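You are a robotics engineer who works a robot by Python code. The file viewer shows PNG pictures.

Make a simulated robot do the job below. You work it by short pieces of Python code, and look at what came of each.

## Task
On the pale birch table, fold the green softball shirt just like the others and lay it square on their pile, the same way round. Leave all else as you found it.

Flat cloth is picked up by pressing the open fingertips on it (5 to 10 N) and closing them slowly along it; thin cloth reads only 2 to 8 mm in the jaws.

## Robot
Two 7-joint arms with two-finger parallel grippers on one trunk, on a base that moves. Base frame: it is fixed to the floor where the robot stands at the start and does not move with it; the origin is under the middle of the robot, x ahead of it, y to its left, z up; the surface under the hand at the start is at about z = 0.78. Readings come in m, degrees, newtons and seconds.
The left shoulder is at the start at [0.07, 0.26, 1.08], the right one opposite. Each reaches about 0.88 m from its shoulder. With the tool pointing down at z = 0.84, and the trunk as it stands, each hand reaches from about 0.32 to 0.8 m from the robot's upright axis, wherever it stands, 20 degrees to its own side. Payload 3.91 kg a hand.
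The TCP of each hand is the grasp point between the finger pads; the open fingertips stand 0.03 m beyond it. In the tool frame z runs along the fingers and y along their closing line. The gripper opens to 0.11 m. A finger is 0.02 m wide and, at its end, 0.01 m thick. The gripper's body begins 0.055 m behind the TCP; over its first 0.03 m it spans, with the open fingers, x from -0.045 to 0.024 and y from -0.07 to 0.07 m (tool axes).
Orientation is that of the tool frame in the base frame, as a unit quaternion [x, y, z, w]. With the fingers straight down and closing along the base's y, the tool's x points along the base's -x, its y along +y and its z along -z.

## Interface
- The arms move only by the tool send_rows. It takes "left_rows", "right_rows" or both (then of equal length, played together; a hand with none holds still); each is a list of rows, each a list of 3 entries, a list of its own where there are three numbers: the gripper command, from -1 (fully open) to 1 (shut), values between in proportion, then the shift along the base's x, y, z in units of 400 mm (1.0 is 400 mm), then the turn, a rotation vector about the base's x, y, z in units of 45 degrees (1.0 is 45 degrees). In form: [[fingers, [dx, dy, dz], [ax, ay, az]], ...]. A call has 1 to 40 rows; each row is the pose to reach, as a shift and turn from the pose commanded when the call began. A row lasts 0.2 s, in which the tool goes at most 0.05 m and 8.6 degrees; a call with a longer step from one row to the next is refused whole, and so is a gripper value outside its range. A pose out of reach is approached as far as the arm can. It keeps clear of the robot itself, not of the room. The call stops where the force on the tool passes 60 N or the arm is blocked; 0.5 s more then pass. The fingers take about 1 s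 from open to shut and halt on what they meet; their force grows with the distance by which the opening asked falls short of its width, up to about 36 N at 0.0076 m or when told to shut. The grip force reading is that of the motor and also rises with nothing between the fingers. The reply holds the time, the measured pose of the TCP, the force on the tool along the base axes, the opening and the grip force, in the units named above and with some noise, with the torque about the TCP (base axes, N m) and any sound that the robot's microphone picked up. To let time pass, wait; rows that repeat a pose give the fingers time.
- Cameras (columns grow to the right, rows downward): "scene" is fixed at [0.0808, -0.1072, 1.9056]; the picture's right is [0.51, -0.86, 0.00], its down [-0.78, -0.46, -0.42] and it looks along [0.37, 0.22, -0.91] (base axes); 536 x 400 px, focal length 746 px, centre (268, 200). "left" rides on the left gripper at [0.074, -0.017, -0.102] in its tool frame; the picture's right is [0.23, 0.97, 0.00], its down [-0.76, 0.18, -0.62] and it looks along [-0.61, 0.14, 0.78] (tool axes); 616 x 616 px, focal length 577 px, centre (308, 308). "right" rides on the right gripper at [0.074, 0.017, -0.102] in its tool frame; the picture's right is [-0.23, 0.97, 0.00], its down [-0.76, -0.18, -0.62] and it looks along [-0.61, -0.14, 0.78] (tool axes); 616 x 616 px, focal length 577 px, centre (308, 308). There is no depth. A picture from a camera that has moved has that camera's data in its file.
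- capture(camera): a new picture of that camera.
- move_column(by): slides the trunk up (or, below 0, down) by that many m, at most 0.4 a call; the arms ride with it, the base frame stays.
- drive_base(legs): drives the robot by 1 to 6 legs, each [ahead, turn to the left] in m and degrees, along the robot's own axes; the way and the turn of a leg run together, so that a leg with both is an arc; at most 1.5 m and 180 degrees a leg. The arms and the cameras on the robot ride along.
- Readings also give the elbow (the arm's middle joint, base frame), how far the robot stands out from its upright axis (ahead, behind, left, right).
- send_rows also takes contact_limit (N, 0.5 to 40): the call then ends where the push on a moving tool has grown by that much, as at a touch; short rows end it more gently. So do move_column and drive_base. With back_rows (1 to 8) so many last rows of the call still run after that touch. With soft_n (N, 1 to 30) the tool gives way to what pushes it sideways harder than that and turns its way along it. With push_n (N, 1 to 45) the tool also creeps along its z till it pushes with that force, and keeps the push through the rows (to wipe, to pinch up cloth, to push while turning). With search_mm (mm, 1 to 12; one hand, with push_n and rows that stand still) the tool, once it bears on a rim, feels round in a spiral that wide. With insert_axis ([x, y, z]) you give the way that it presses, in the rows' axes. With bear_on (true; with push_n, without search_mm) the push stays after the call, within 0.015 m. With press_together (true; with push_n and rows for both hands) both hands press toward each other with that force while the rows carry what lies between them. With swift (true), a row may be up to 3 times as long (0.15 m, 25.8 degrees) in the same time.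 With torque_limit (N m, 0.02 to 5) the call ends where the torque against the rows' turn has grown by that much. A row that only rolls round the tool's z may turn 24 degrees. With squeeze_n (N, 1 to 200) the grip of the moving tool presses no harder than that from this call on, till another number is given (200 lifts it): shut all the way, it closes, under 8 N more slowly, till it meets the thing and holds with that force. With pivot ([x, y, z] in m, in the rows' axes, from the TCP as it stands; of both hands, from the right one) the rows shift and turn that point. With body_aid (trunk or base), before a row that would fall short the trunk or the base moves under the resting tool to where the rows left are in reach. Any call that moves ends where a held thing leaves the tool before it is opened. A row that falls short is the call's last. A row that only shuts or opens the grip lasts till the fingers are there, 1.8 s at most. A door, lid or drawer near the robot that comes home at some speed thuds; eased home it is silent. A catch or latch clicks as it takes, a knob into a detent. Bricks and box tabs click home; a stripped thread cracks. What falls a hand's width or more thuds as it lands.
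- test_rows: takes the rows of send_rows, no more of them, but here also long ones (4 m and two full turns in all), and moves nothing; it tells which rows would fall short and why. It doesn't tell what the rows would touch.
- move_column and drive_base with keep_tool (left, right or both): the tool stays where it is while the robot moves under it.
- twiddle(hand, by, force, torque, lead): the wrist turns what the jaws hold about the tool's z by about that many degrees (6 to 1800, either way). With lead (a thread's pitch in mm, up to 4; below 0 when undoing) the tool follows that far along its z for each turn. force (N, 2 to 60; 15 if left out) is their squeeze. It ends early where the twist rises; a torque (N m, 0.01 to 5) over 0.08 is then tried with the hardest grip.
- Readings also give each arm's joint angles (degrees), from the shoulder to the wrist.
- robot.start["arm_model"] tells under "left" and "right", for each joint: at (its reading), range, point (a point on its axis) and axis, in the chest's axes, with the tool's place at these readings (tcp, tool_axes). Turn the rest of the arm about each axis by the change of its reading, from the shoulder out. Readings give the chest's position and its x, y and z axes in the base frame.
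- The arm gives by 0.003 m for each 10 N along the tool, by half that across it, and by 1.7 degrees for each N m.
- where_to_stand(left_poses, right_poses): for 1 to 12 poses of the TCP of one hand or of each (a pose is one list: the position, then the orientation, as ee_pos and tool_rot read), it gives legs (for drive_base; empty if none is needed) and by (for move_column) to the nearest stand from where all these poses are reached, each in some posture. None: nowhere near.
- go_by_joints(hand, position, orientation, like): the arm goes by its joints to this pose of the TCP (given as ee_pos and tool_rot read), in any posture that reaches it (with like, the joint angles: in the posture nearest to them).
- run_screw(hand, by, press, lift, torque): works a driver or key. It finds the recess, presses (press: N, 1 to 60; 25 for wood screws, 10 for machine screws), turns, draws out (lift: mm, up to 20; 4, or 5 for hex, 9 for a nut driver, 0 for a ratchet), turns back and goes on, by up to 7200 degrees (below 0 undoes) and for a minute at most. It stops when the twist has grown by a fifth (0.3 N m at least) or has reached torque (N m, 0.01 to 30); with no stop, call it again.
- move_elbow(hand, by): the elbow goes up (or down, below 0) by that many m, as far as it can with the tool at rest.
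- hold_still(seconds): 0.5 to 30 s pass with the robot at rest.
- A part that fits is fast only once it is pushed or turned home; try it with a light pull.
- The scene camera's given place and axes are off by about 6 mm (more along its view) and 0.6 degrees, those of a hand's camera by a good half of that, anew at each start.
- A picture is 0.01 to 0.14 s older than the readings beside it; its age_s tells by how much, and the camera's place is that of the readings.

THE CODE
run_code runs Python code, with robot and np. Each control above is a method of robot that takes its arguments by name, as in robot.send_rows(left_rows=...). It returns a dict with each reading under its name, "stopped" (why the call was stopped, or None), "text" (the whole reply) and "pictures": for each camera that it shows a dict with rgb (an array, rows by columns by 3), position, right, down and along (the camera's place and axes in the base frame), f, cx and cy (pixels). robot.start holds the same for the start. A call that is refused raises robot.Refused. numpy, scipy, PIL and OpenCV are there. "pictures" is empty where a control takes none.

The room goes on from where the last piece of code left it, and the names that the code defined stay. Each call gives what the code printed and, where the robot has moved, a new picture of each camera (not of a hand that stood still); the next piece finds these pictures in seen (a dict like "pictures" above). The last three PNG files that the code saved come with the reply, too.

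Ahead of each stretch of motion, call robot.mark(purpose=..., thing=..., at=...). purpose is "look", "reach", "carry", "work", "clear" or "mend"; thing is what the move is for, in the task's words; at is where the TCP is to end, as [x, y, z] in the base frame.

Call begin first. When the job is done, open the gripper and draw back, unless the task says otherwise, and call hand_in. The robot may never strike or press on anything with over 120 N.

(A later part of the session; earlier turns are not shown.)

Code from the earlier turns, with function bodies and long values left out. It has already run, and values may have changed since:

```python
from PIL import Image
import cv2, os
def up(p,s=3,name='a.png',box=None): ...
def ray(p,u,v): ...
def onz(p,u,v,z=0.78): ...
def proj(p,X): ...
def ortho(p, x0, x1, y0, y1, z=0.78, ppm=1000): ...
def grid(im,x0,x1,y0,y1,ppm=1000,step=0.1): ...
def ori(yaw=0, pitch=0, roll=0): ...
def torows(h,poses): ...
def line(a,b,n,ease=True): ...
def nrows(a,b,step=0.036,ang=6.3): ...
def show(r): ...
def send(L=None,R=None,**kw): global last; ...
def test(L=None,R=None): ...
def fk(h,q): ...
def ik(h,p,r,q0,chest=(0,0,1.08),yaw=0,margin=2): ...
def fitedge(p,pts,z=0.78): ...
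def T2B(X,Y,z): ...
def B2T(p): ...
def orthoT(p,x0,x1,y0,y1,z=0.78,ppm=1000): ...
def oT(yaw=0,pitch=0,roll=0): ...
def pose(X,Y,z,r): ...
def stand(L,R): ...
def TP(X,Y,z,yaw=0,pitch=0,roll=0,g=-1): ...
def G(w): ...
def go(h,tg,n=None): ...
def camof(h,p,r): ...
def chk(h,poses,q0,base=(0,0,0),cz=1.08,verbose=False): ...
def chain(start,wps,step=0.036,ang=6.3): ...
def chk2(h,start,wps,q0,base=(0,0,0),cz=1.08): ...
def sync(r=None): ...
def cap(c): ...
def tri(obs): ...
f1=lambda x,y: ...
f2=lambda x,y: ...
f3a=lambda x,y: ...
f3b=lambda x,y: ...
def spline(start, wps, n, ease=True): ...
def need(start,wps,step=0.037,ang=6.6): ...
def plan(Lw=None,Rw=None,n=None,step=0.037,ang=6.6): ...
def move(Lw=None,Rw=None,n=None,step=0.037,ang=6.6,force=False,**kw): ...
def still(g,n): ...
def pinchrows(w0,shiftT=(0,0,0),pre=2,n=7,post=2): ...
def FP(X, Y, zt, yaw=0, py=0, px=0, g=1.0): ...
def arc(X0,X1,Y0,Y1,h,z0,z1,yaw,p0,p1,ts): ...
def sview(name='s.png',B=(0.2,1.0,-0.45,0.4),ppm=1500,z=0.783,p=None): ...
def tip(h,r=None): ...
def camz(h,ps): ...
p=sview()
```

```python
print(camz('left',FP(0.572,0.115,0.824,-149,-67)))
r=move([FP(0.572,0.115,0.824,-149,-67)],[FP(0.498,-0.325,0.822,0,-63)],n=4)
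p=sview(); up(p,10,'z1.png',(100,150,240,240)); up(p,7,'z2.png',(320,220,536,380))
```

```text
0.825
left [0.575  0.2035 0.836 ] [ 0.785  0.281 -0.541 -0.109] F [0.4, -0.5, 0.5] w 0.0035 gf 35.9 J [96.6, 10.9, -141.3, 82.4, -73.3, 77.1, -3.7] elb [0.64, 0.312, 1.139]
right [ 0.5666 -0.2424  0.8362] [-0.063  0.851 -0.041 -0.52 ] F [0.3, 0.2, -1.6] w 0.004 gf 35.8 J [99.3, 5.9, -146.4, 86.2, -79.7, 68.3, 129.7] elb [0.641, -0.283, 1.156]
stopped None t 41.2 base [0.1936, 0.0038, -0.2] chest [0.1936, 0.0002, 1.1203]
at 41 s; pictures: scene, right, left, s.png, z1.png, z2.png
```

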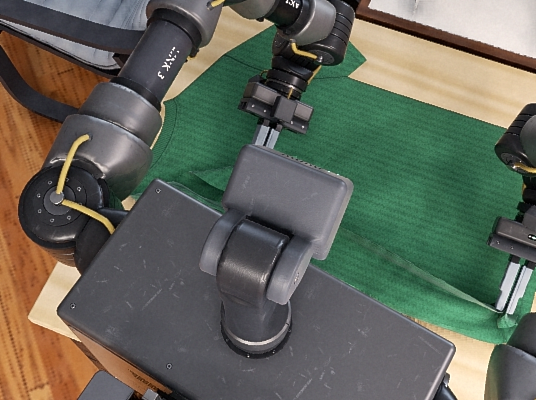

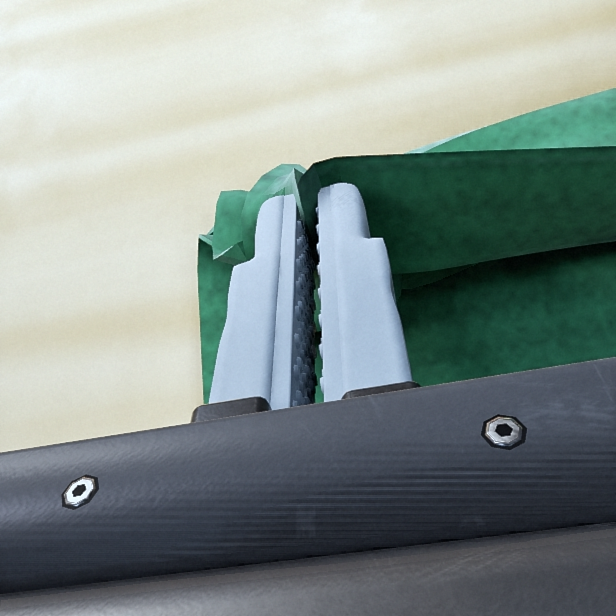

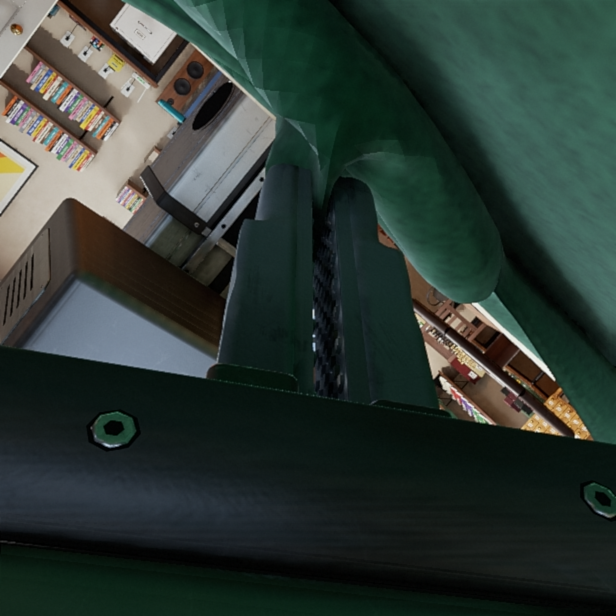

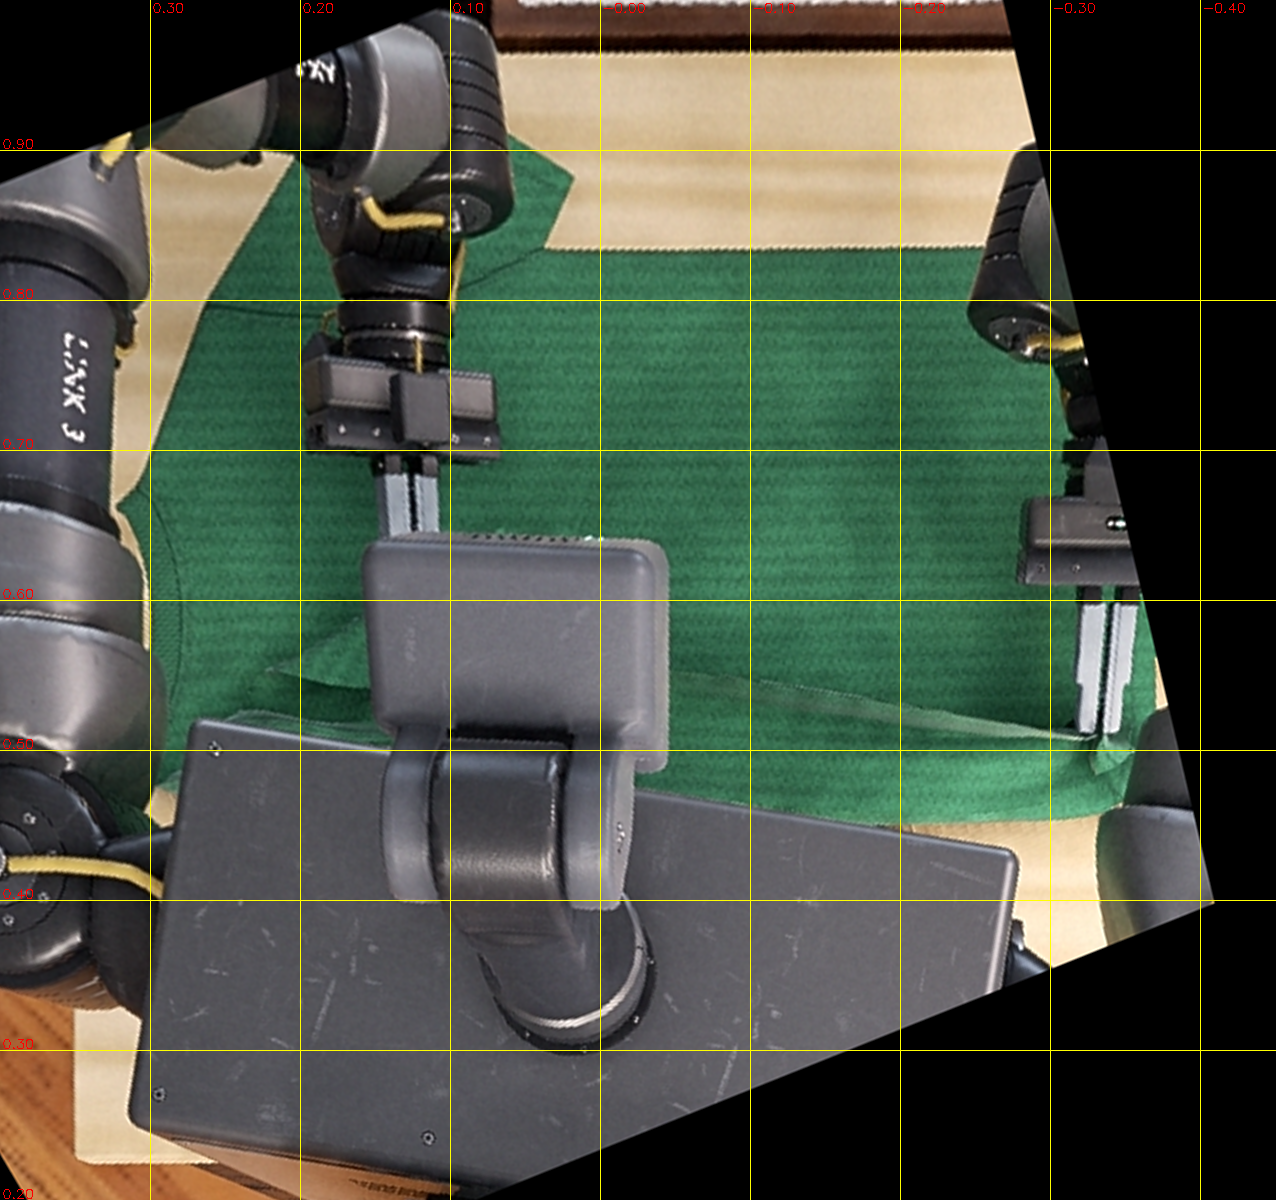

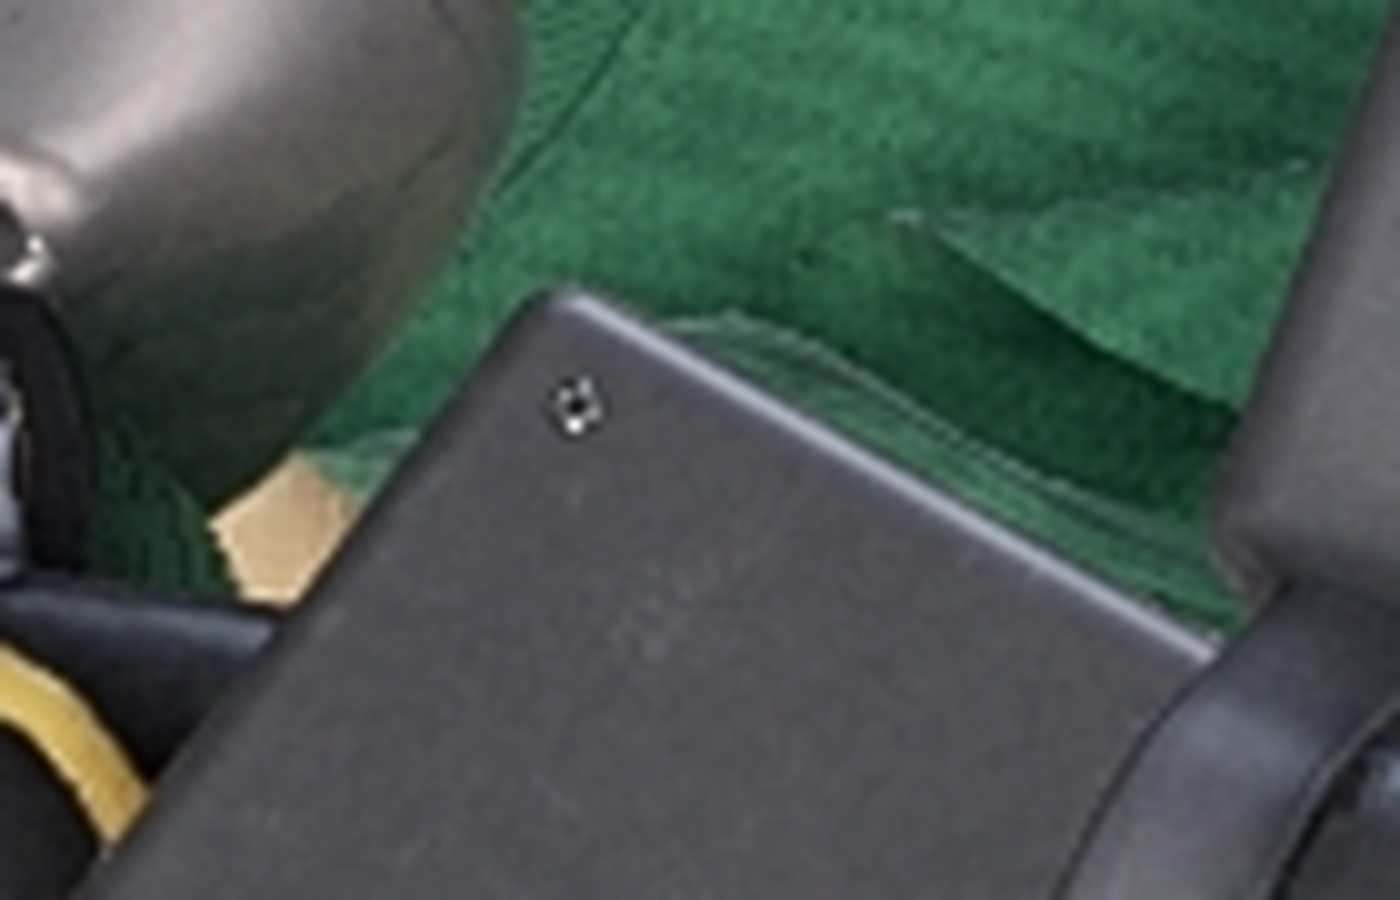

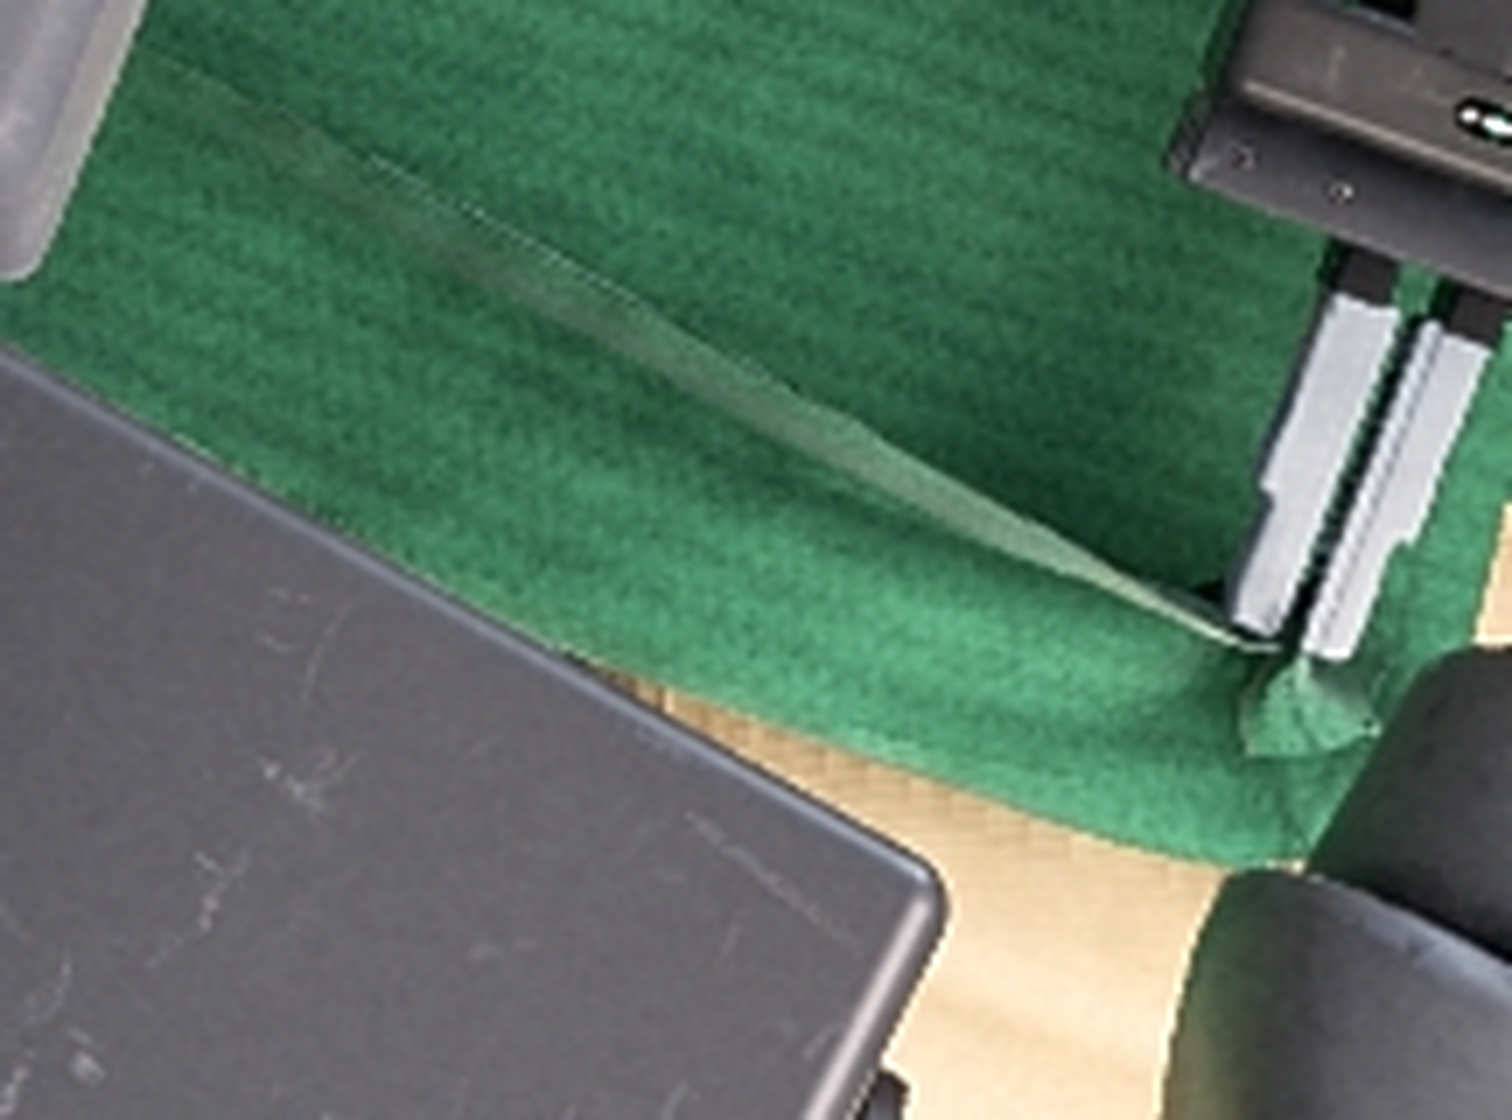

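```python
g4=G(0.04)
robot.mark(purpose='clear',thing='near flap of the green softball shirt',at=FP(0.69,0.115,0.87,-149,-25)[0].round(3).tolist())
L=[FP(0.579,0.115,0.824,-149,-65),FP(0.584,0.115,0.824,-149,-64,g=g4),FP(0.586,0.115,0.824,-149,-63,g=g4),FP(0.59,0.115,0.824,-149,-62,g=g4)]
R=[FP(0.50,-0.328,0.822,0,-62),FP(0.503,-0.33,0.822,0,-61,g=g4),FP(0.506,-0.332,0.822,0,-60,g=g4),FP(0.51,-0.333,0.822,0,-59,g=g4)]
L+=spline(L[-1],[FP(0.65,0.115,0.835,-149,-42,g=g4),FP(0.70,0.115,0.88,-149,-20,g=g4)],8)
R+=spline(R[-1],[FP(0.57,-0.335,0.83,0,-42,g=g4),FP(0.63,-0.335,0.88,0,-20,g=g4)],8)
t=test(L,R); print(t)
if t.startswith('every'):
    r=send(L,R); show(r); p=sview()
```

```text
every row is in reach
left [0.6853 0.2198 0.9083] [ 0.927  0.333 -0.17  -0.033] F [-0.1, -0.3, 0.3] w 0.0396 gf 0.1 J [113.5, 23.9, -124.0, 95.9, -68.9, 38.4, 17.0] elb [0.598, 0.39, 1.246]
right [ 0.6826 -0.2357  0.9084] [-0.074  0.982 -0.013 -0.174] F [0.0, 0.1, -0.2] w 0.04 gf 0.1 J [116.5, 20.2, -130.4, 96.4, -67.9, 39.2, 149.3] elb [0.597, -0.369, 1.264]
stopped None t 44.6 base [0.1936, 0.0038, -0.2] chest [0.1939, -0.0001, 1.1199]
at 45 s; pictures: scene, right, left, s.png
```

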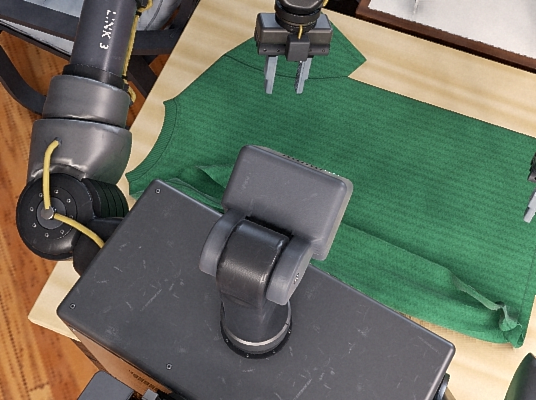

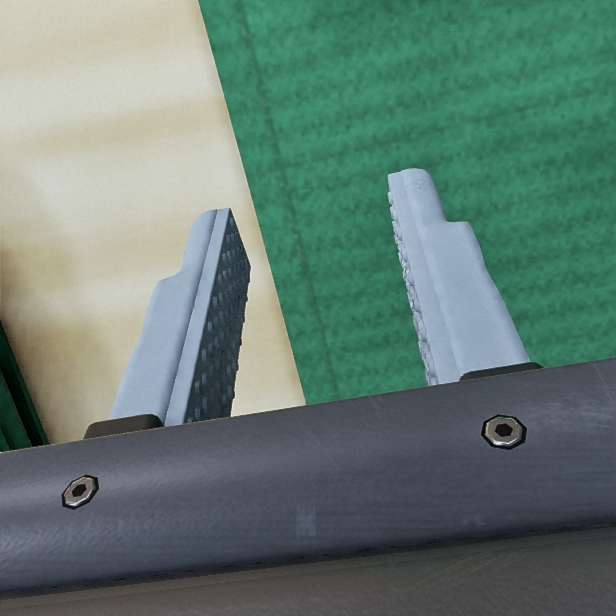

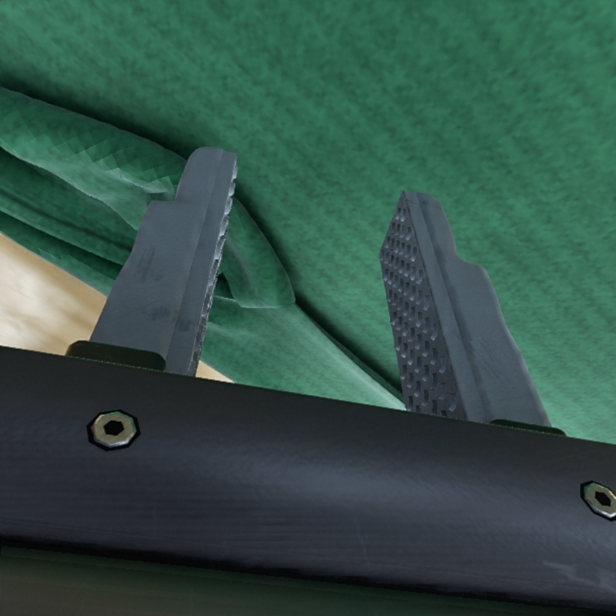

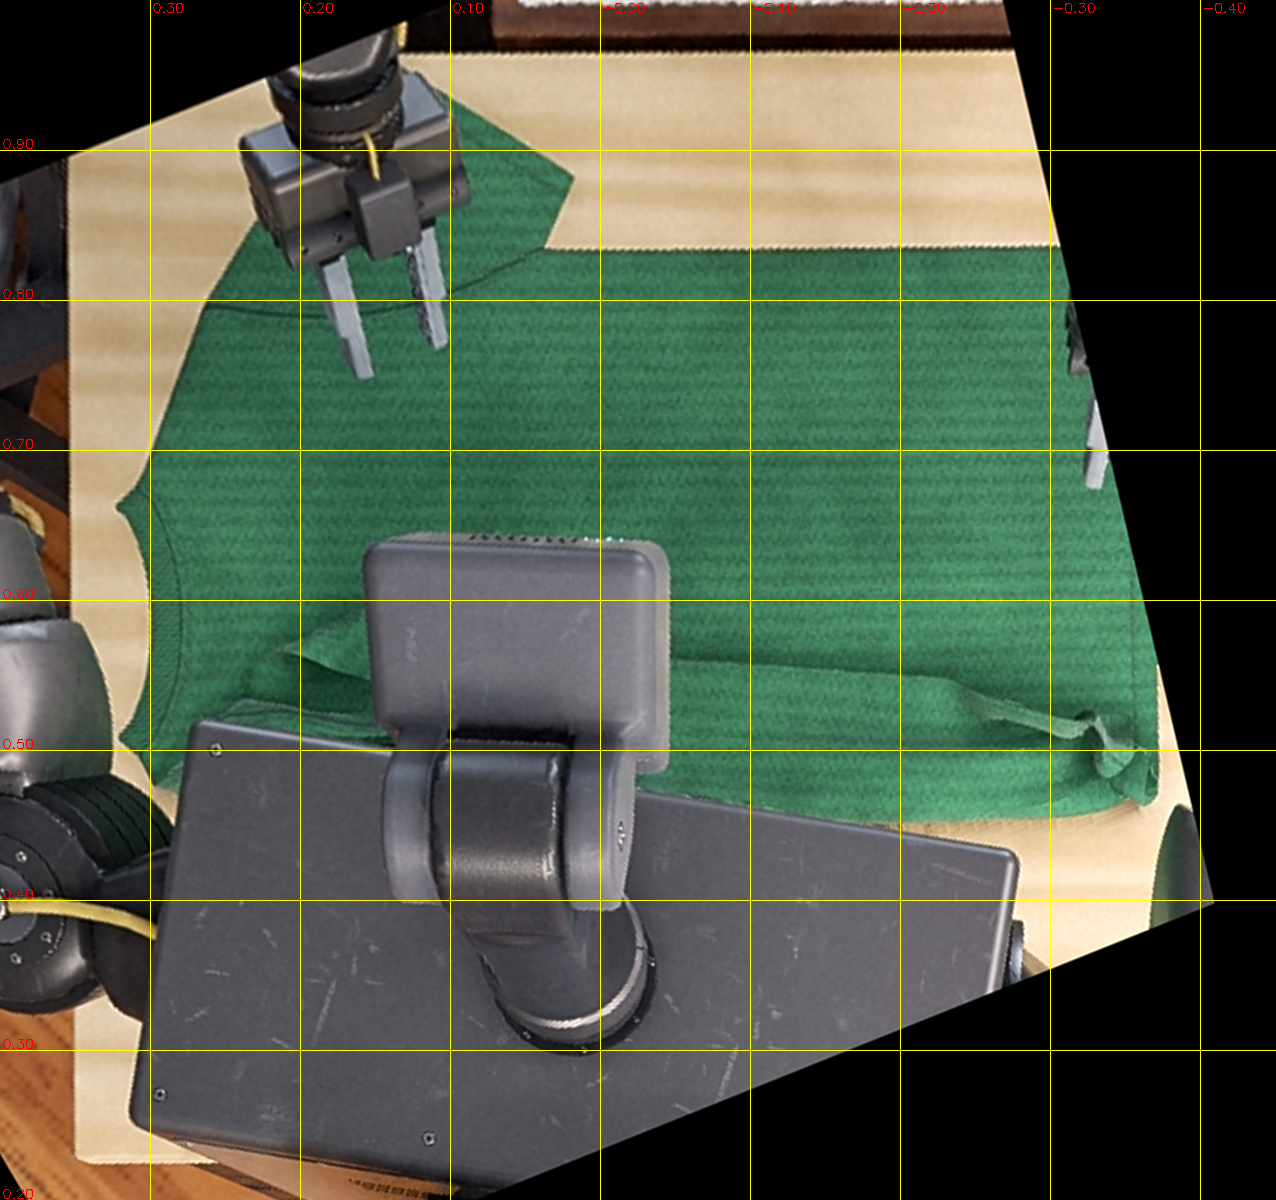

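```python
robot.mark(purpose='mend',thing='curled sleeve end and hem corner of the green softball shirt',at=FP(0.63,0.14,0.95,-180,0)[0].round(3).tolist())
r=move([FP(0.63,0.14,0.95,-180,0,g=-0.6)],[FP(0.47,-0.32,0.875,0,0,g=-0.6)])
l5=cap('left'); r5=cap('right')
B=(0.38,0.72,-0.08,0.36)
Image.fromarray(grid(orthoT(l5,*B,z=0.79,ppm=3000),*B,ppm=3000,step=0.05)).save('ol.png')
B=(0.42,0.62,-0.42,-0.18)
Image.fromarray(grid(orthoT(r5,*B,z=0.79,ppm=4500),*B,ppm=4500,step=0.05)).save('or.png')
```

```text
NOT MOVED right hand would fall short: row 4, 5, 6 (row 4: joint 5, 7 at its end (1 is at the shoulder); short by 0.023 m and 3.0 degrees; the last pose is in reach with the trunk moved by 0.25 m; with body_aid the robot looks for a place from which the rows are in reach)
at 45 s; pictures: scene, ol.png, or.png
```

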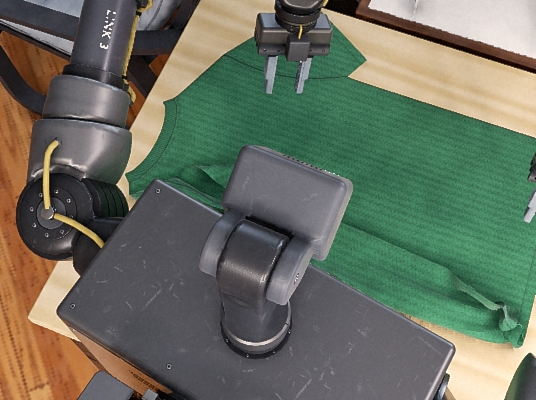

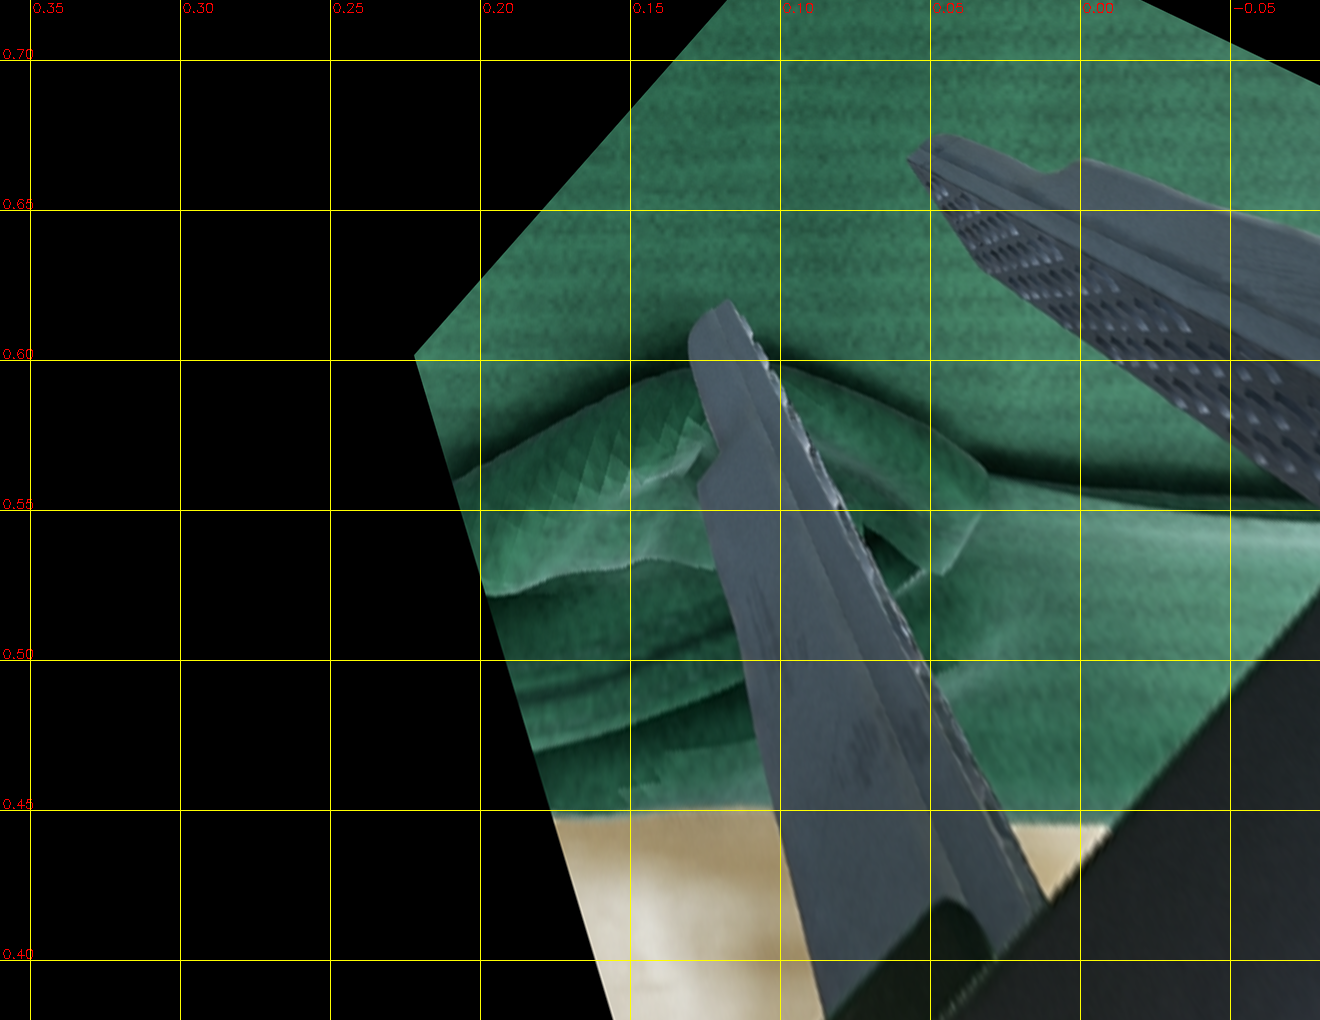

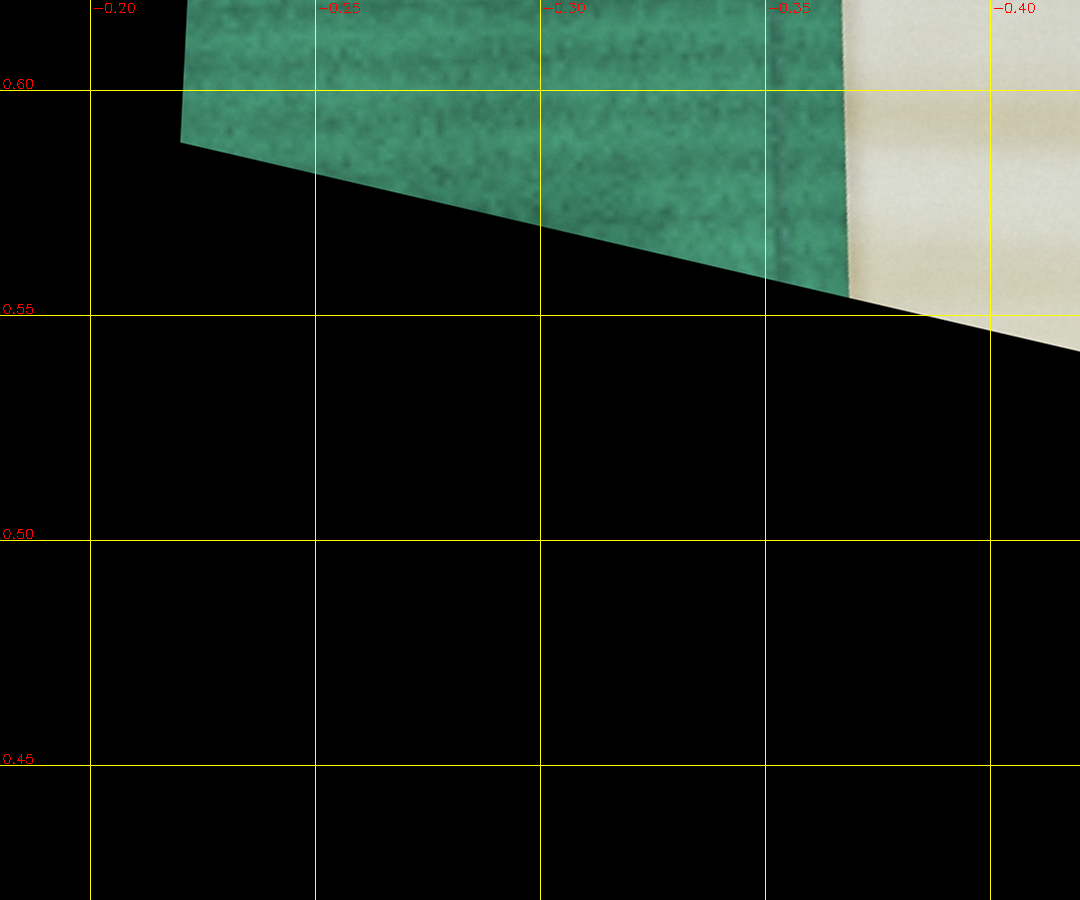

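```python
r=move([FP(0.60,0.15,0.93,-180,0,g=-0.6)],[FP(0.51,-0.37,0.86,80,0,g=-0.6)])
l5=cap('left'); r5=cap('right')
B=(0.38,0.72,-0.08,0.36)
Image.fromarray(grid(orthoT(l5,*B,z=0.79,ppm=3000),*B,ppm=3000,step=0.05)).save('ol.png')
B=(0.42,0.62,-0.42,-0.18)
Image.fromarray(grid(orthoT(r5,*B,z=0.79,ppm=4500),*B,ppm=4500,step=0.05)).save('or.png')
```

```text
left [0.5706 0.2378 0.9604] [ 0.997  0.076  0.    -0.002] F [0.1, 0.3, 0.2] w 0.0884 gf 0.1 J [128.2, 35.9, -116.9, 139.4, -65.2, 17.6, 18.8] elb [0.527, 0.459, 1.308]
right [ 0.5592 -0.2896  0.8903] [-0.698  0.716  0.002 -0.001] F [-0.2, -0.5, 0.1] w 0.088 gf 0.1 J [119.8, 43.7, -123.9, 141.3, -65.9, 4.2, 93.4] elb [0.524, -0.503, 1.25]
stopped None t 47.7 base [0.1936, 0.0038, -0.2] chest [0.1939, -0.0004, 1.1197]
at 48 s; pictures: scene, right, left, ol.png, or.png
```

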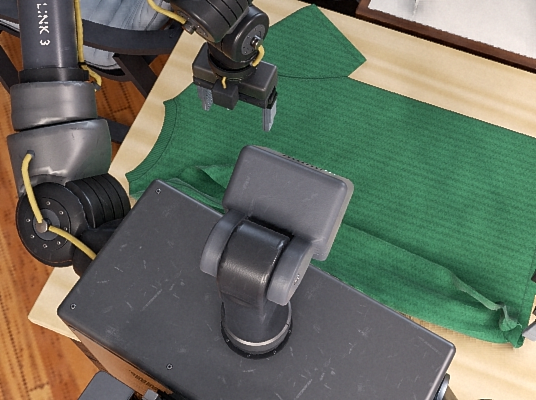

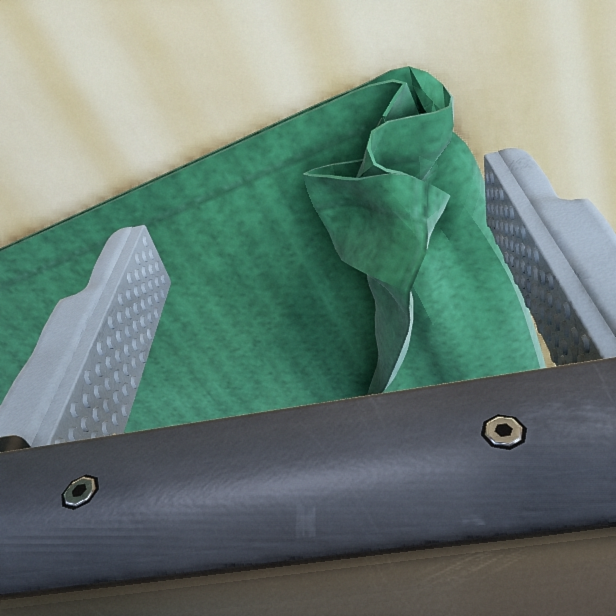

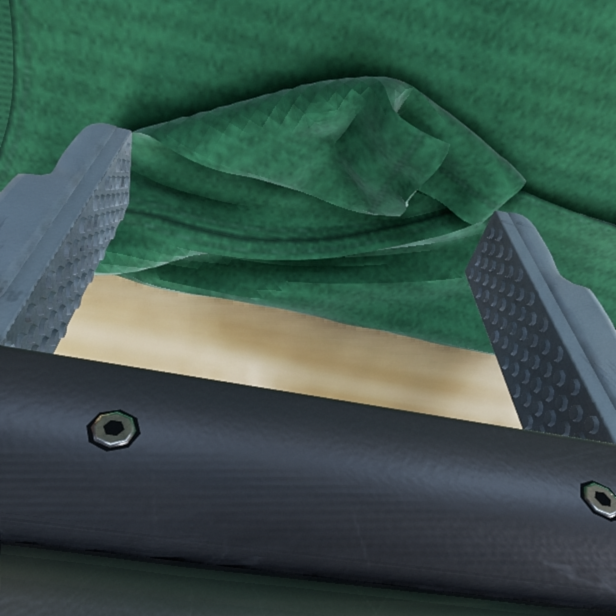

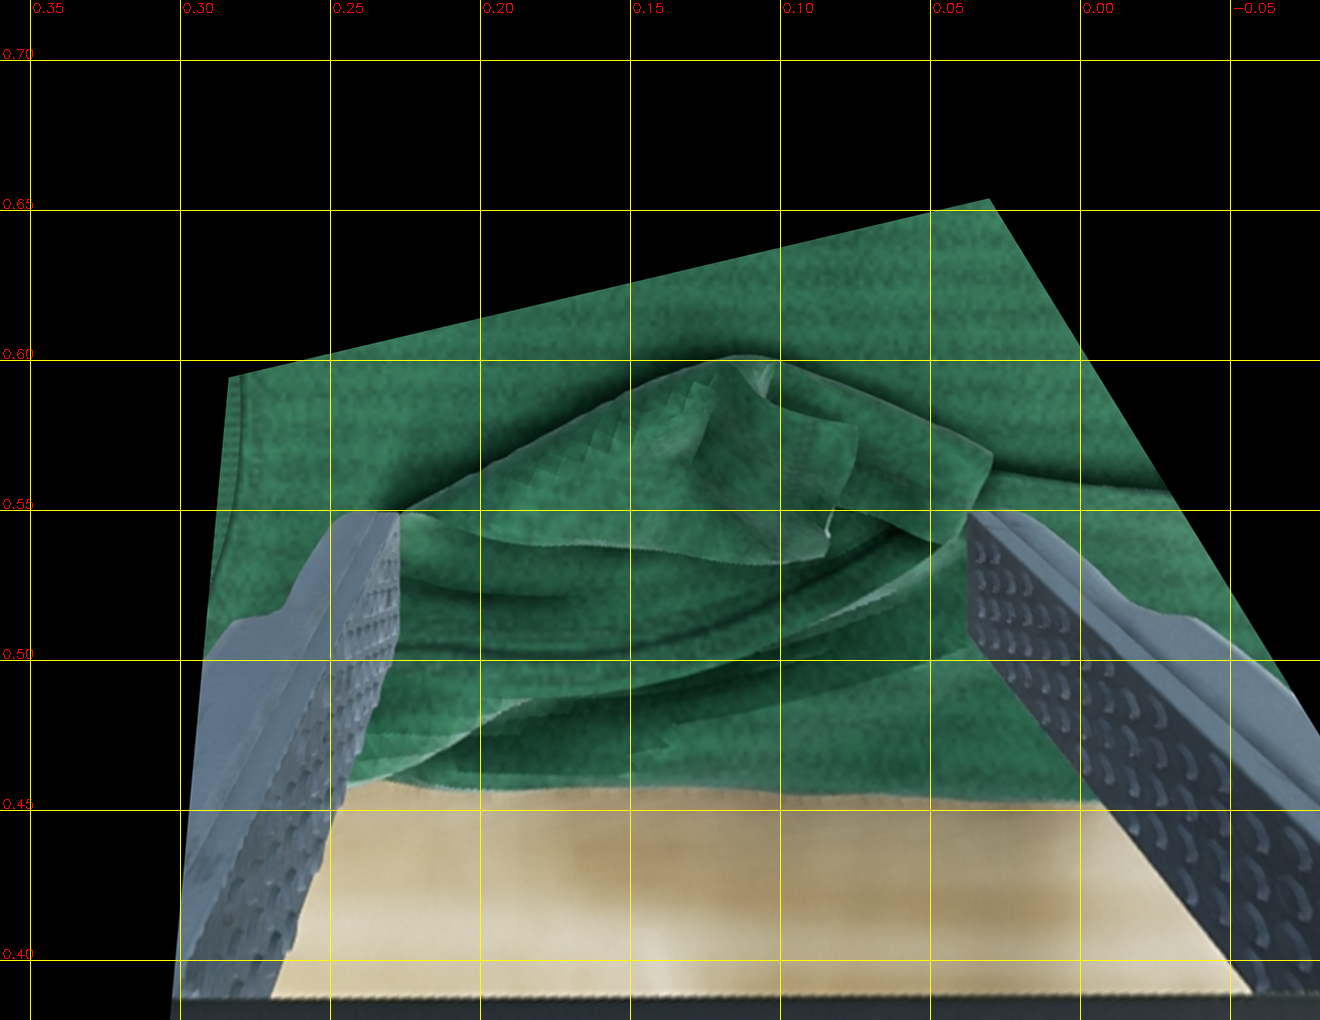

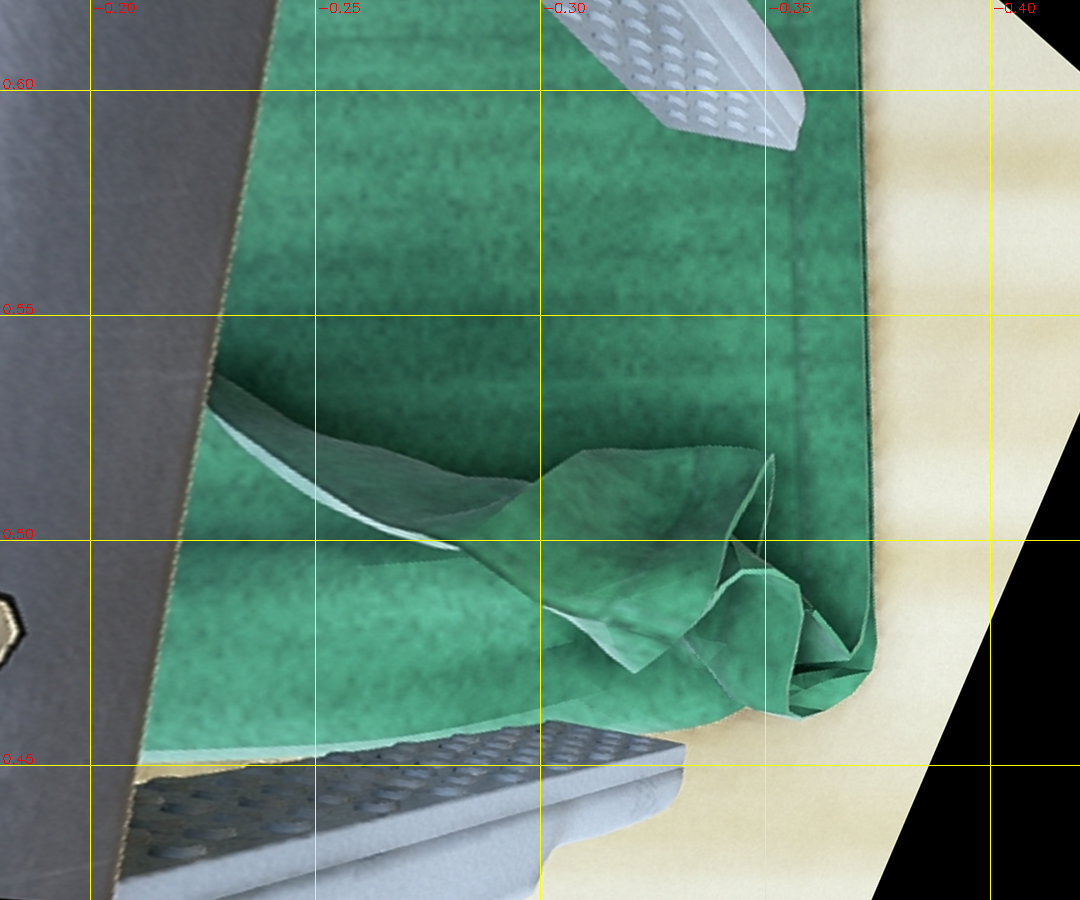

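```python
sc5=cap('scene')
up(sc5,12,'z1.png',(436,262,536,357))
up(r5,3.5,'z2.png',(260,40,560,410))
up(l5,3,'z3.png',(100,40,560,360))
```

```text
at 48 s; pictures: z1.png, z2.png, z3.png
```

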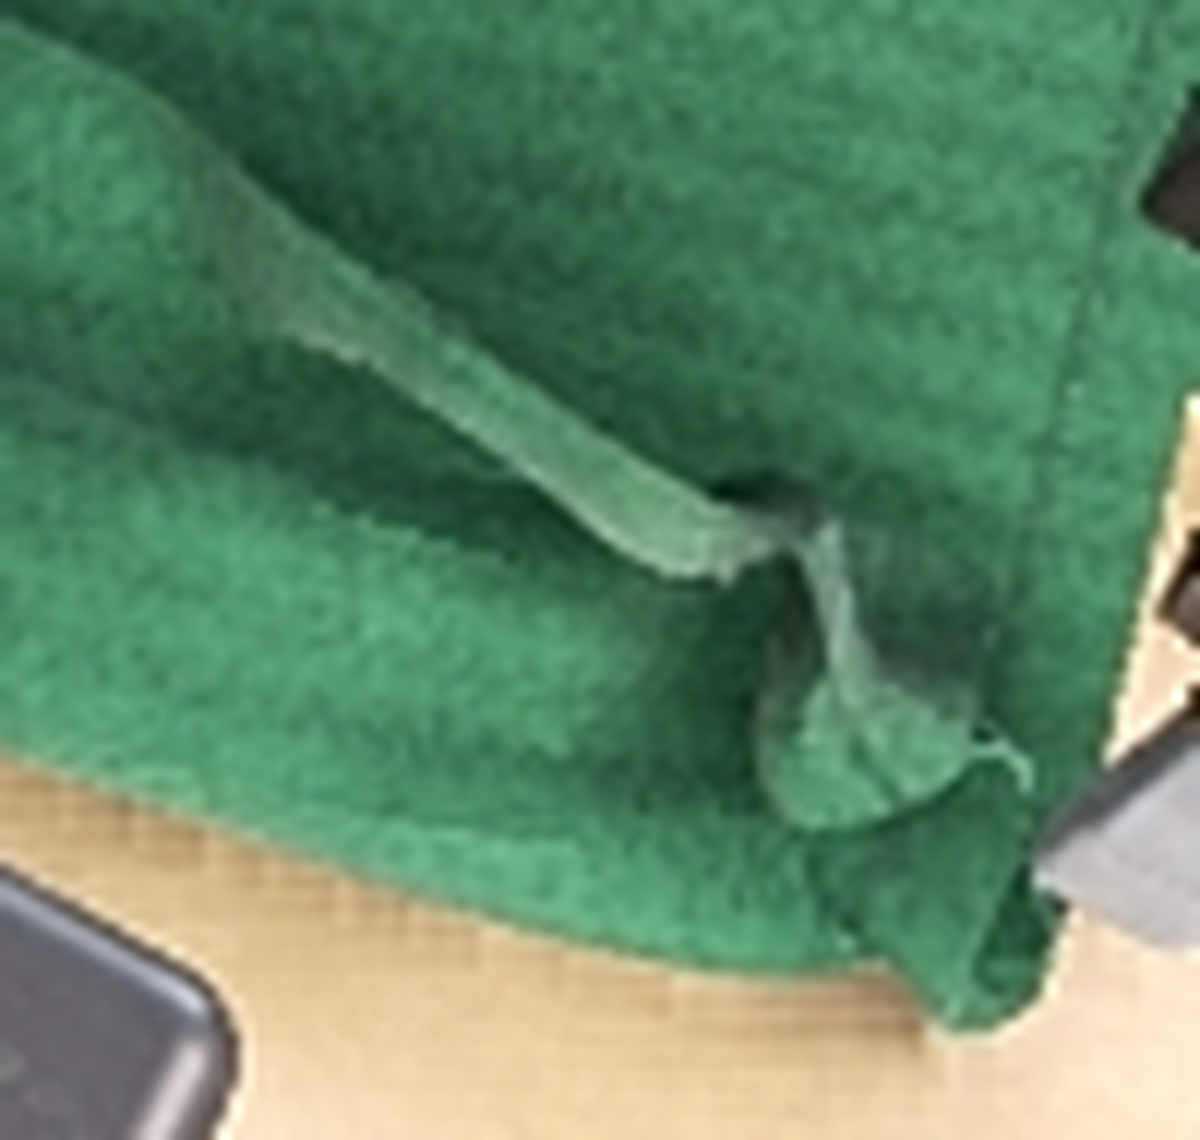

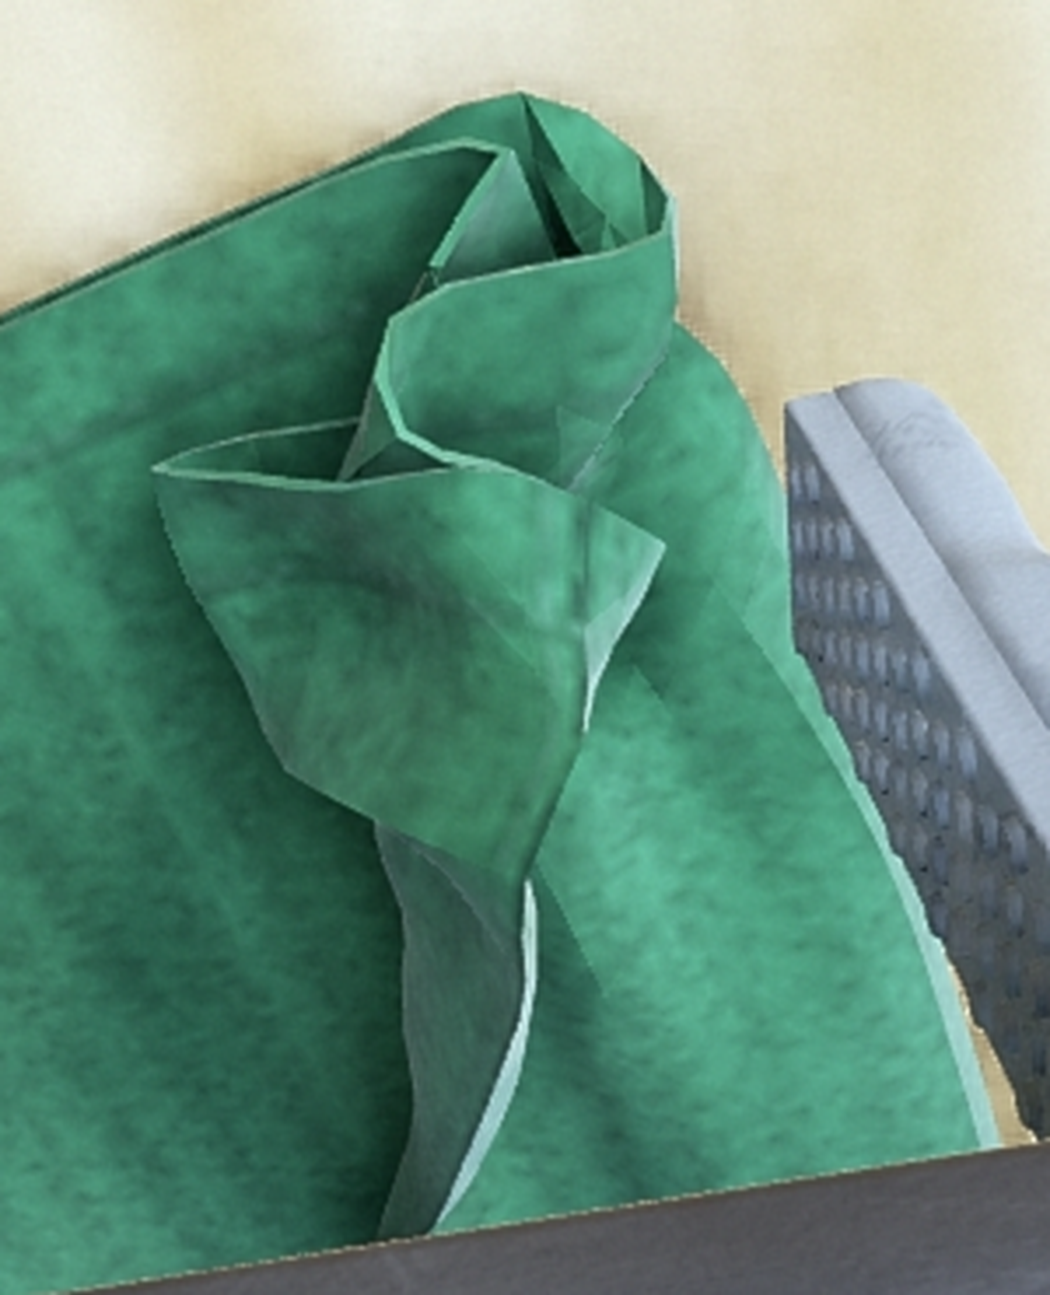

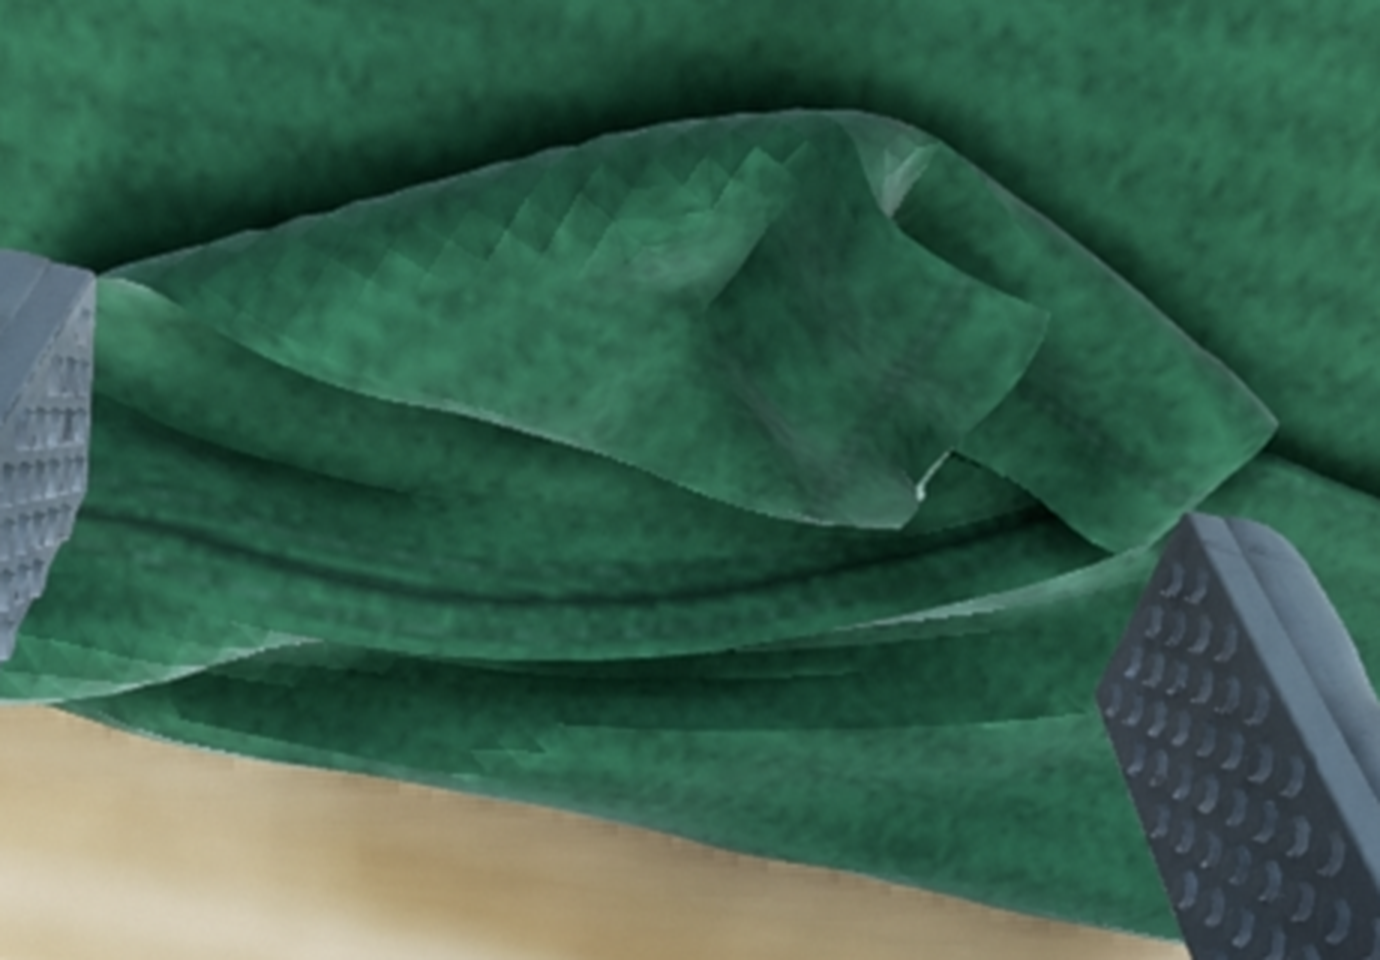

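```python
RP={'A':(304,174),'B':(450,196),'C':(341,260),'D':(411,291),'E':(372,130),'F':(452,97),'G':(409,67)}
im=np.array(Image.fromarray(sc5['rgb']).crop((436,262,536,357)).resize((1200,1140),Image.LANCZOS))
for k,uv in RP.items():
    for z in(0.785,0.795,0.805,0.815,0.825,0.835):
        X=onz(r5,*uv,z); q=(proj(sc5,X)+0.5-[436,262])*12
        cv2.circle(im,tuple(int(v) for v in q),4,(255,0,0),-1); cv2.putText(im,k+'%d'%round((z-0.78)*1000),(int(q[0])+4,int(q[1])),0,0.5,(255,255,0),1)
    print(k,[np.round(B2T(onz(r5,*uv,z))[:2],3).tolist() for z in(0.795,0.815,0.835)])
Image.fromarray(im).save('z1.png')
```

```text
A [[0.518, -0.354], [0.514, -0.362], [0.51, -0.371]]
B [[0.471, -0.323], [0.472, -0.335], [0.473, -0.347]]
C [[0.519, -0.312], [0.515, -0.325], [0.511, -0.338]]
D [[0.497, -0.286], [0.496, -0.301], [0.494, -0.317]]
E [[0.489, -0.359], [0.489, -0.368], [0.488, -0.376]]
F [[0.461, -0.36], [0.463, -0.368], [0.465, -0.376]]
G [[0.471, -0.375], [0.472, -0.381], [0.473, -0.388]]
at 48 s; pictures: z1.png
```

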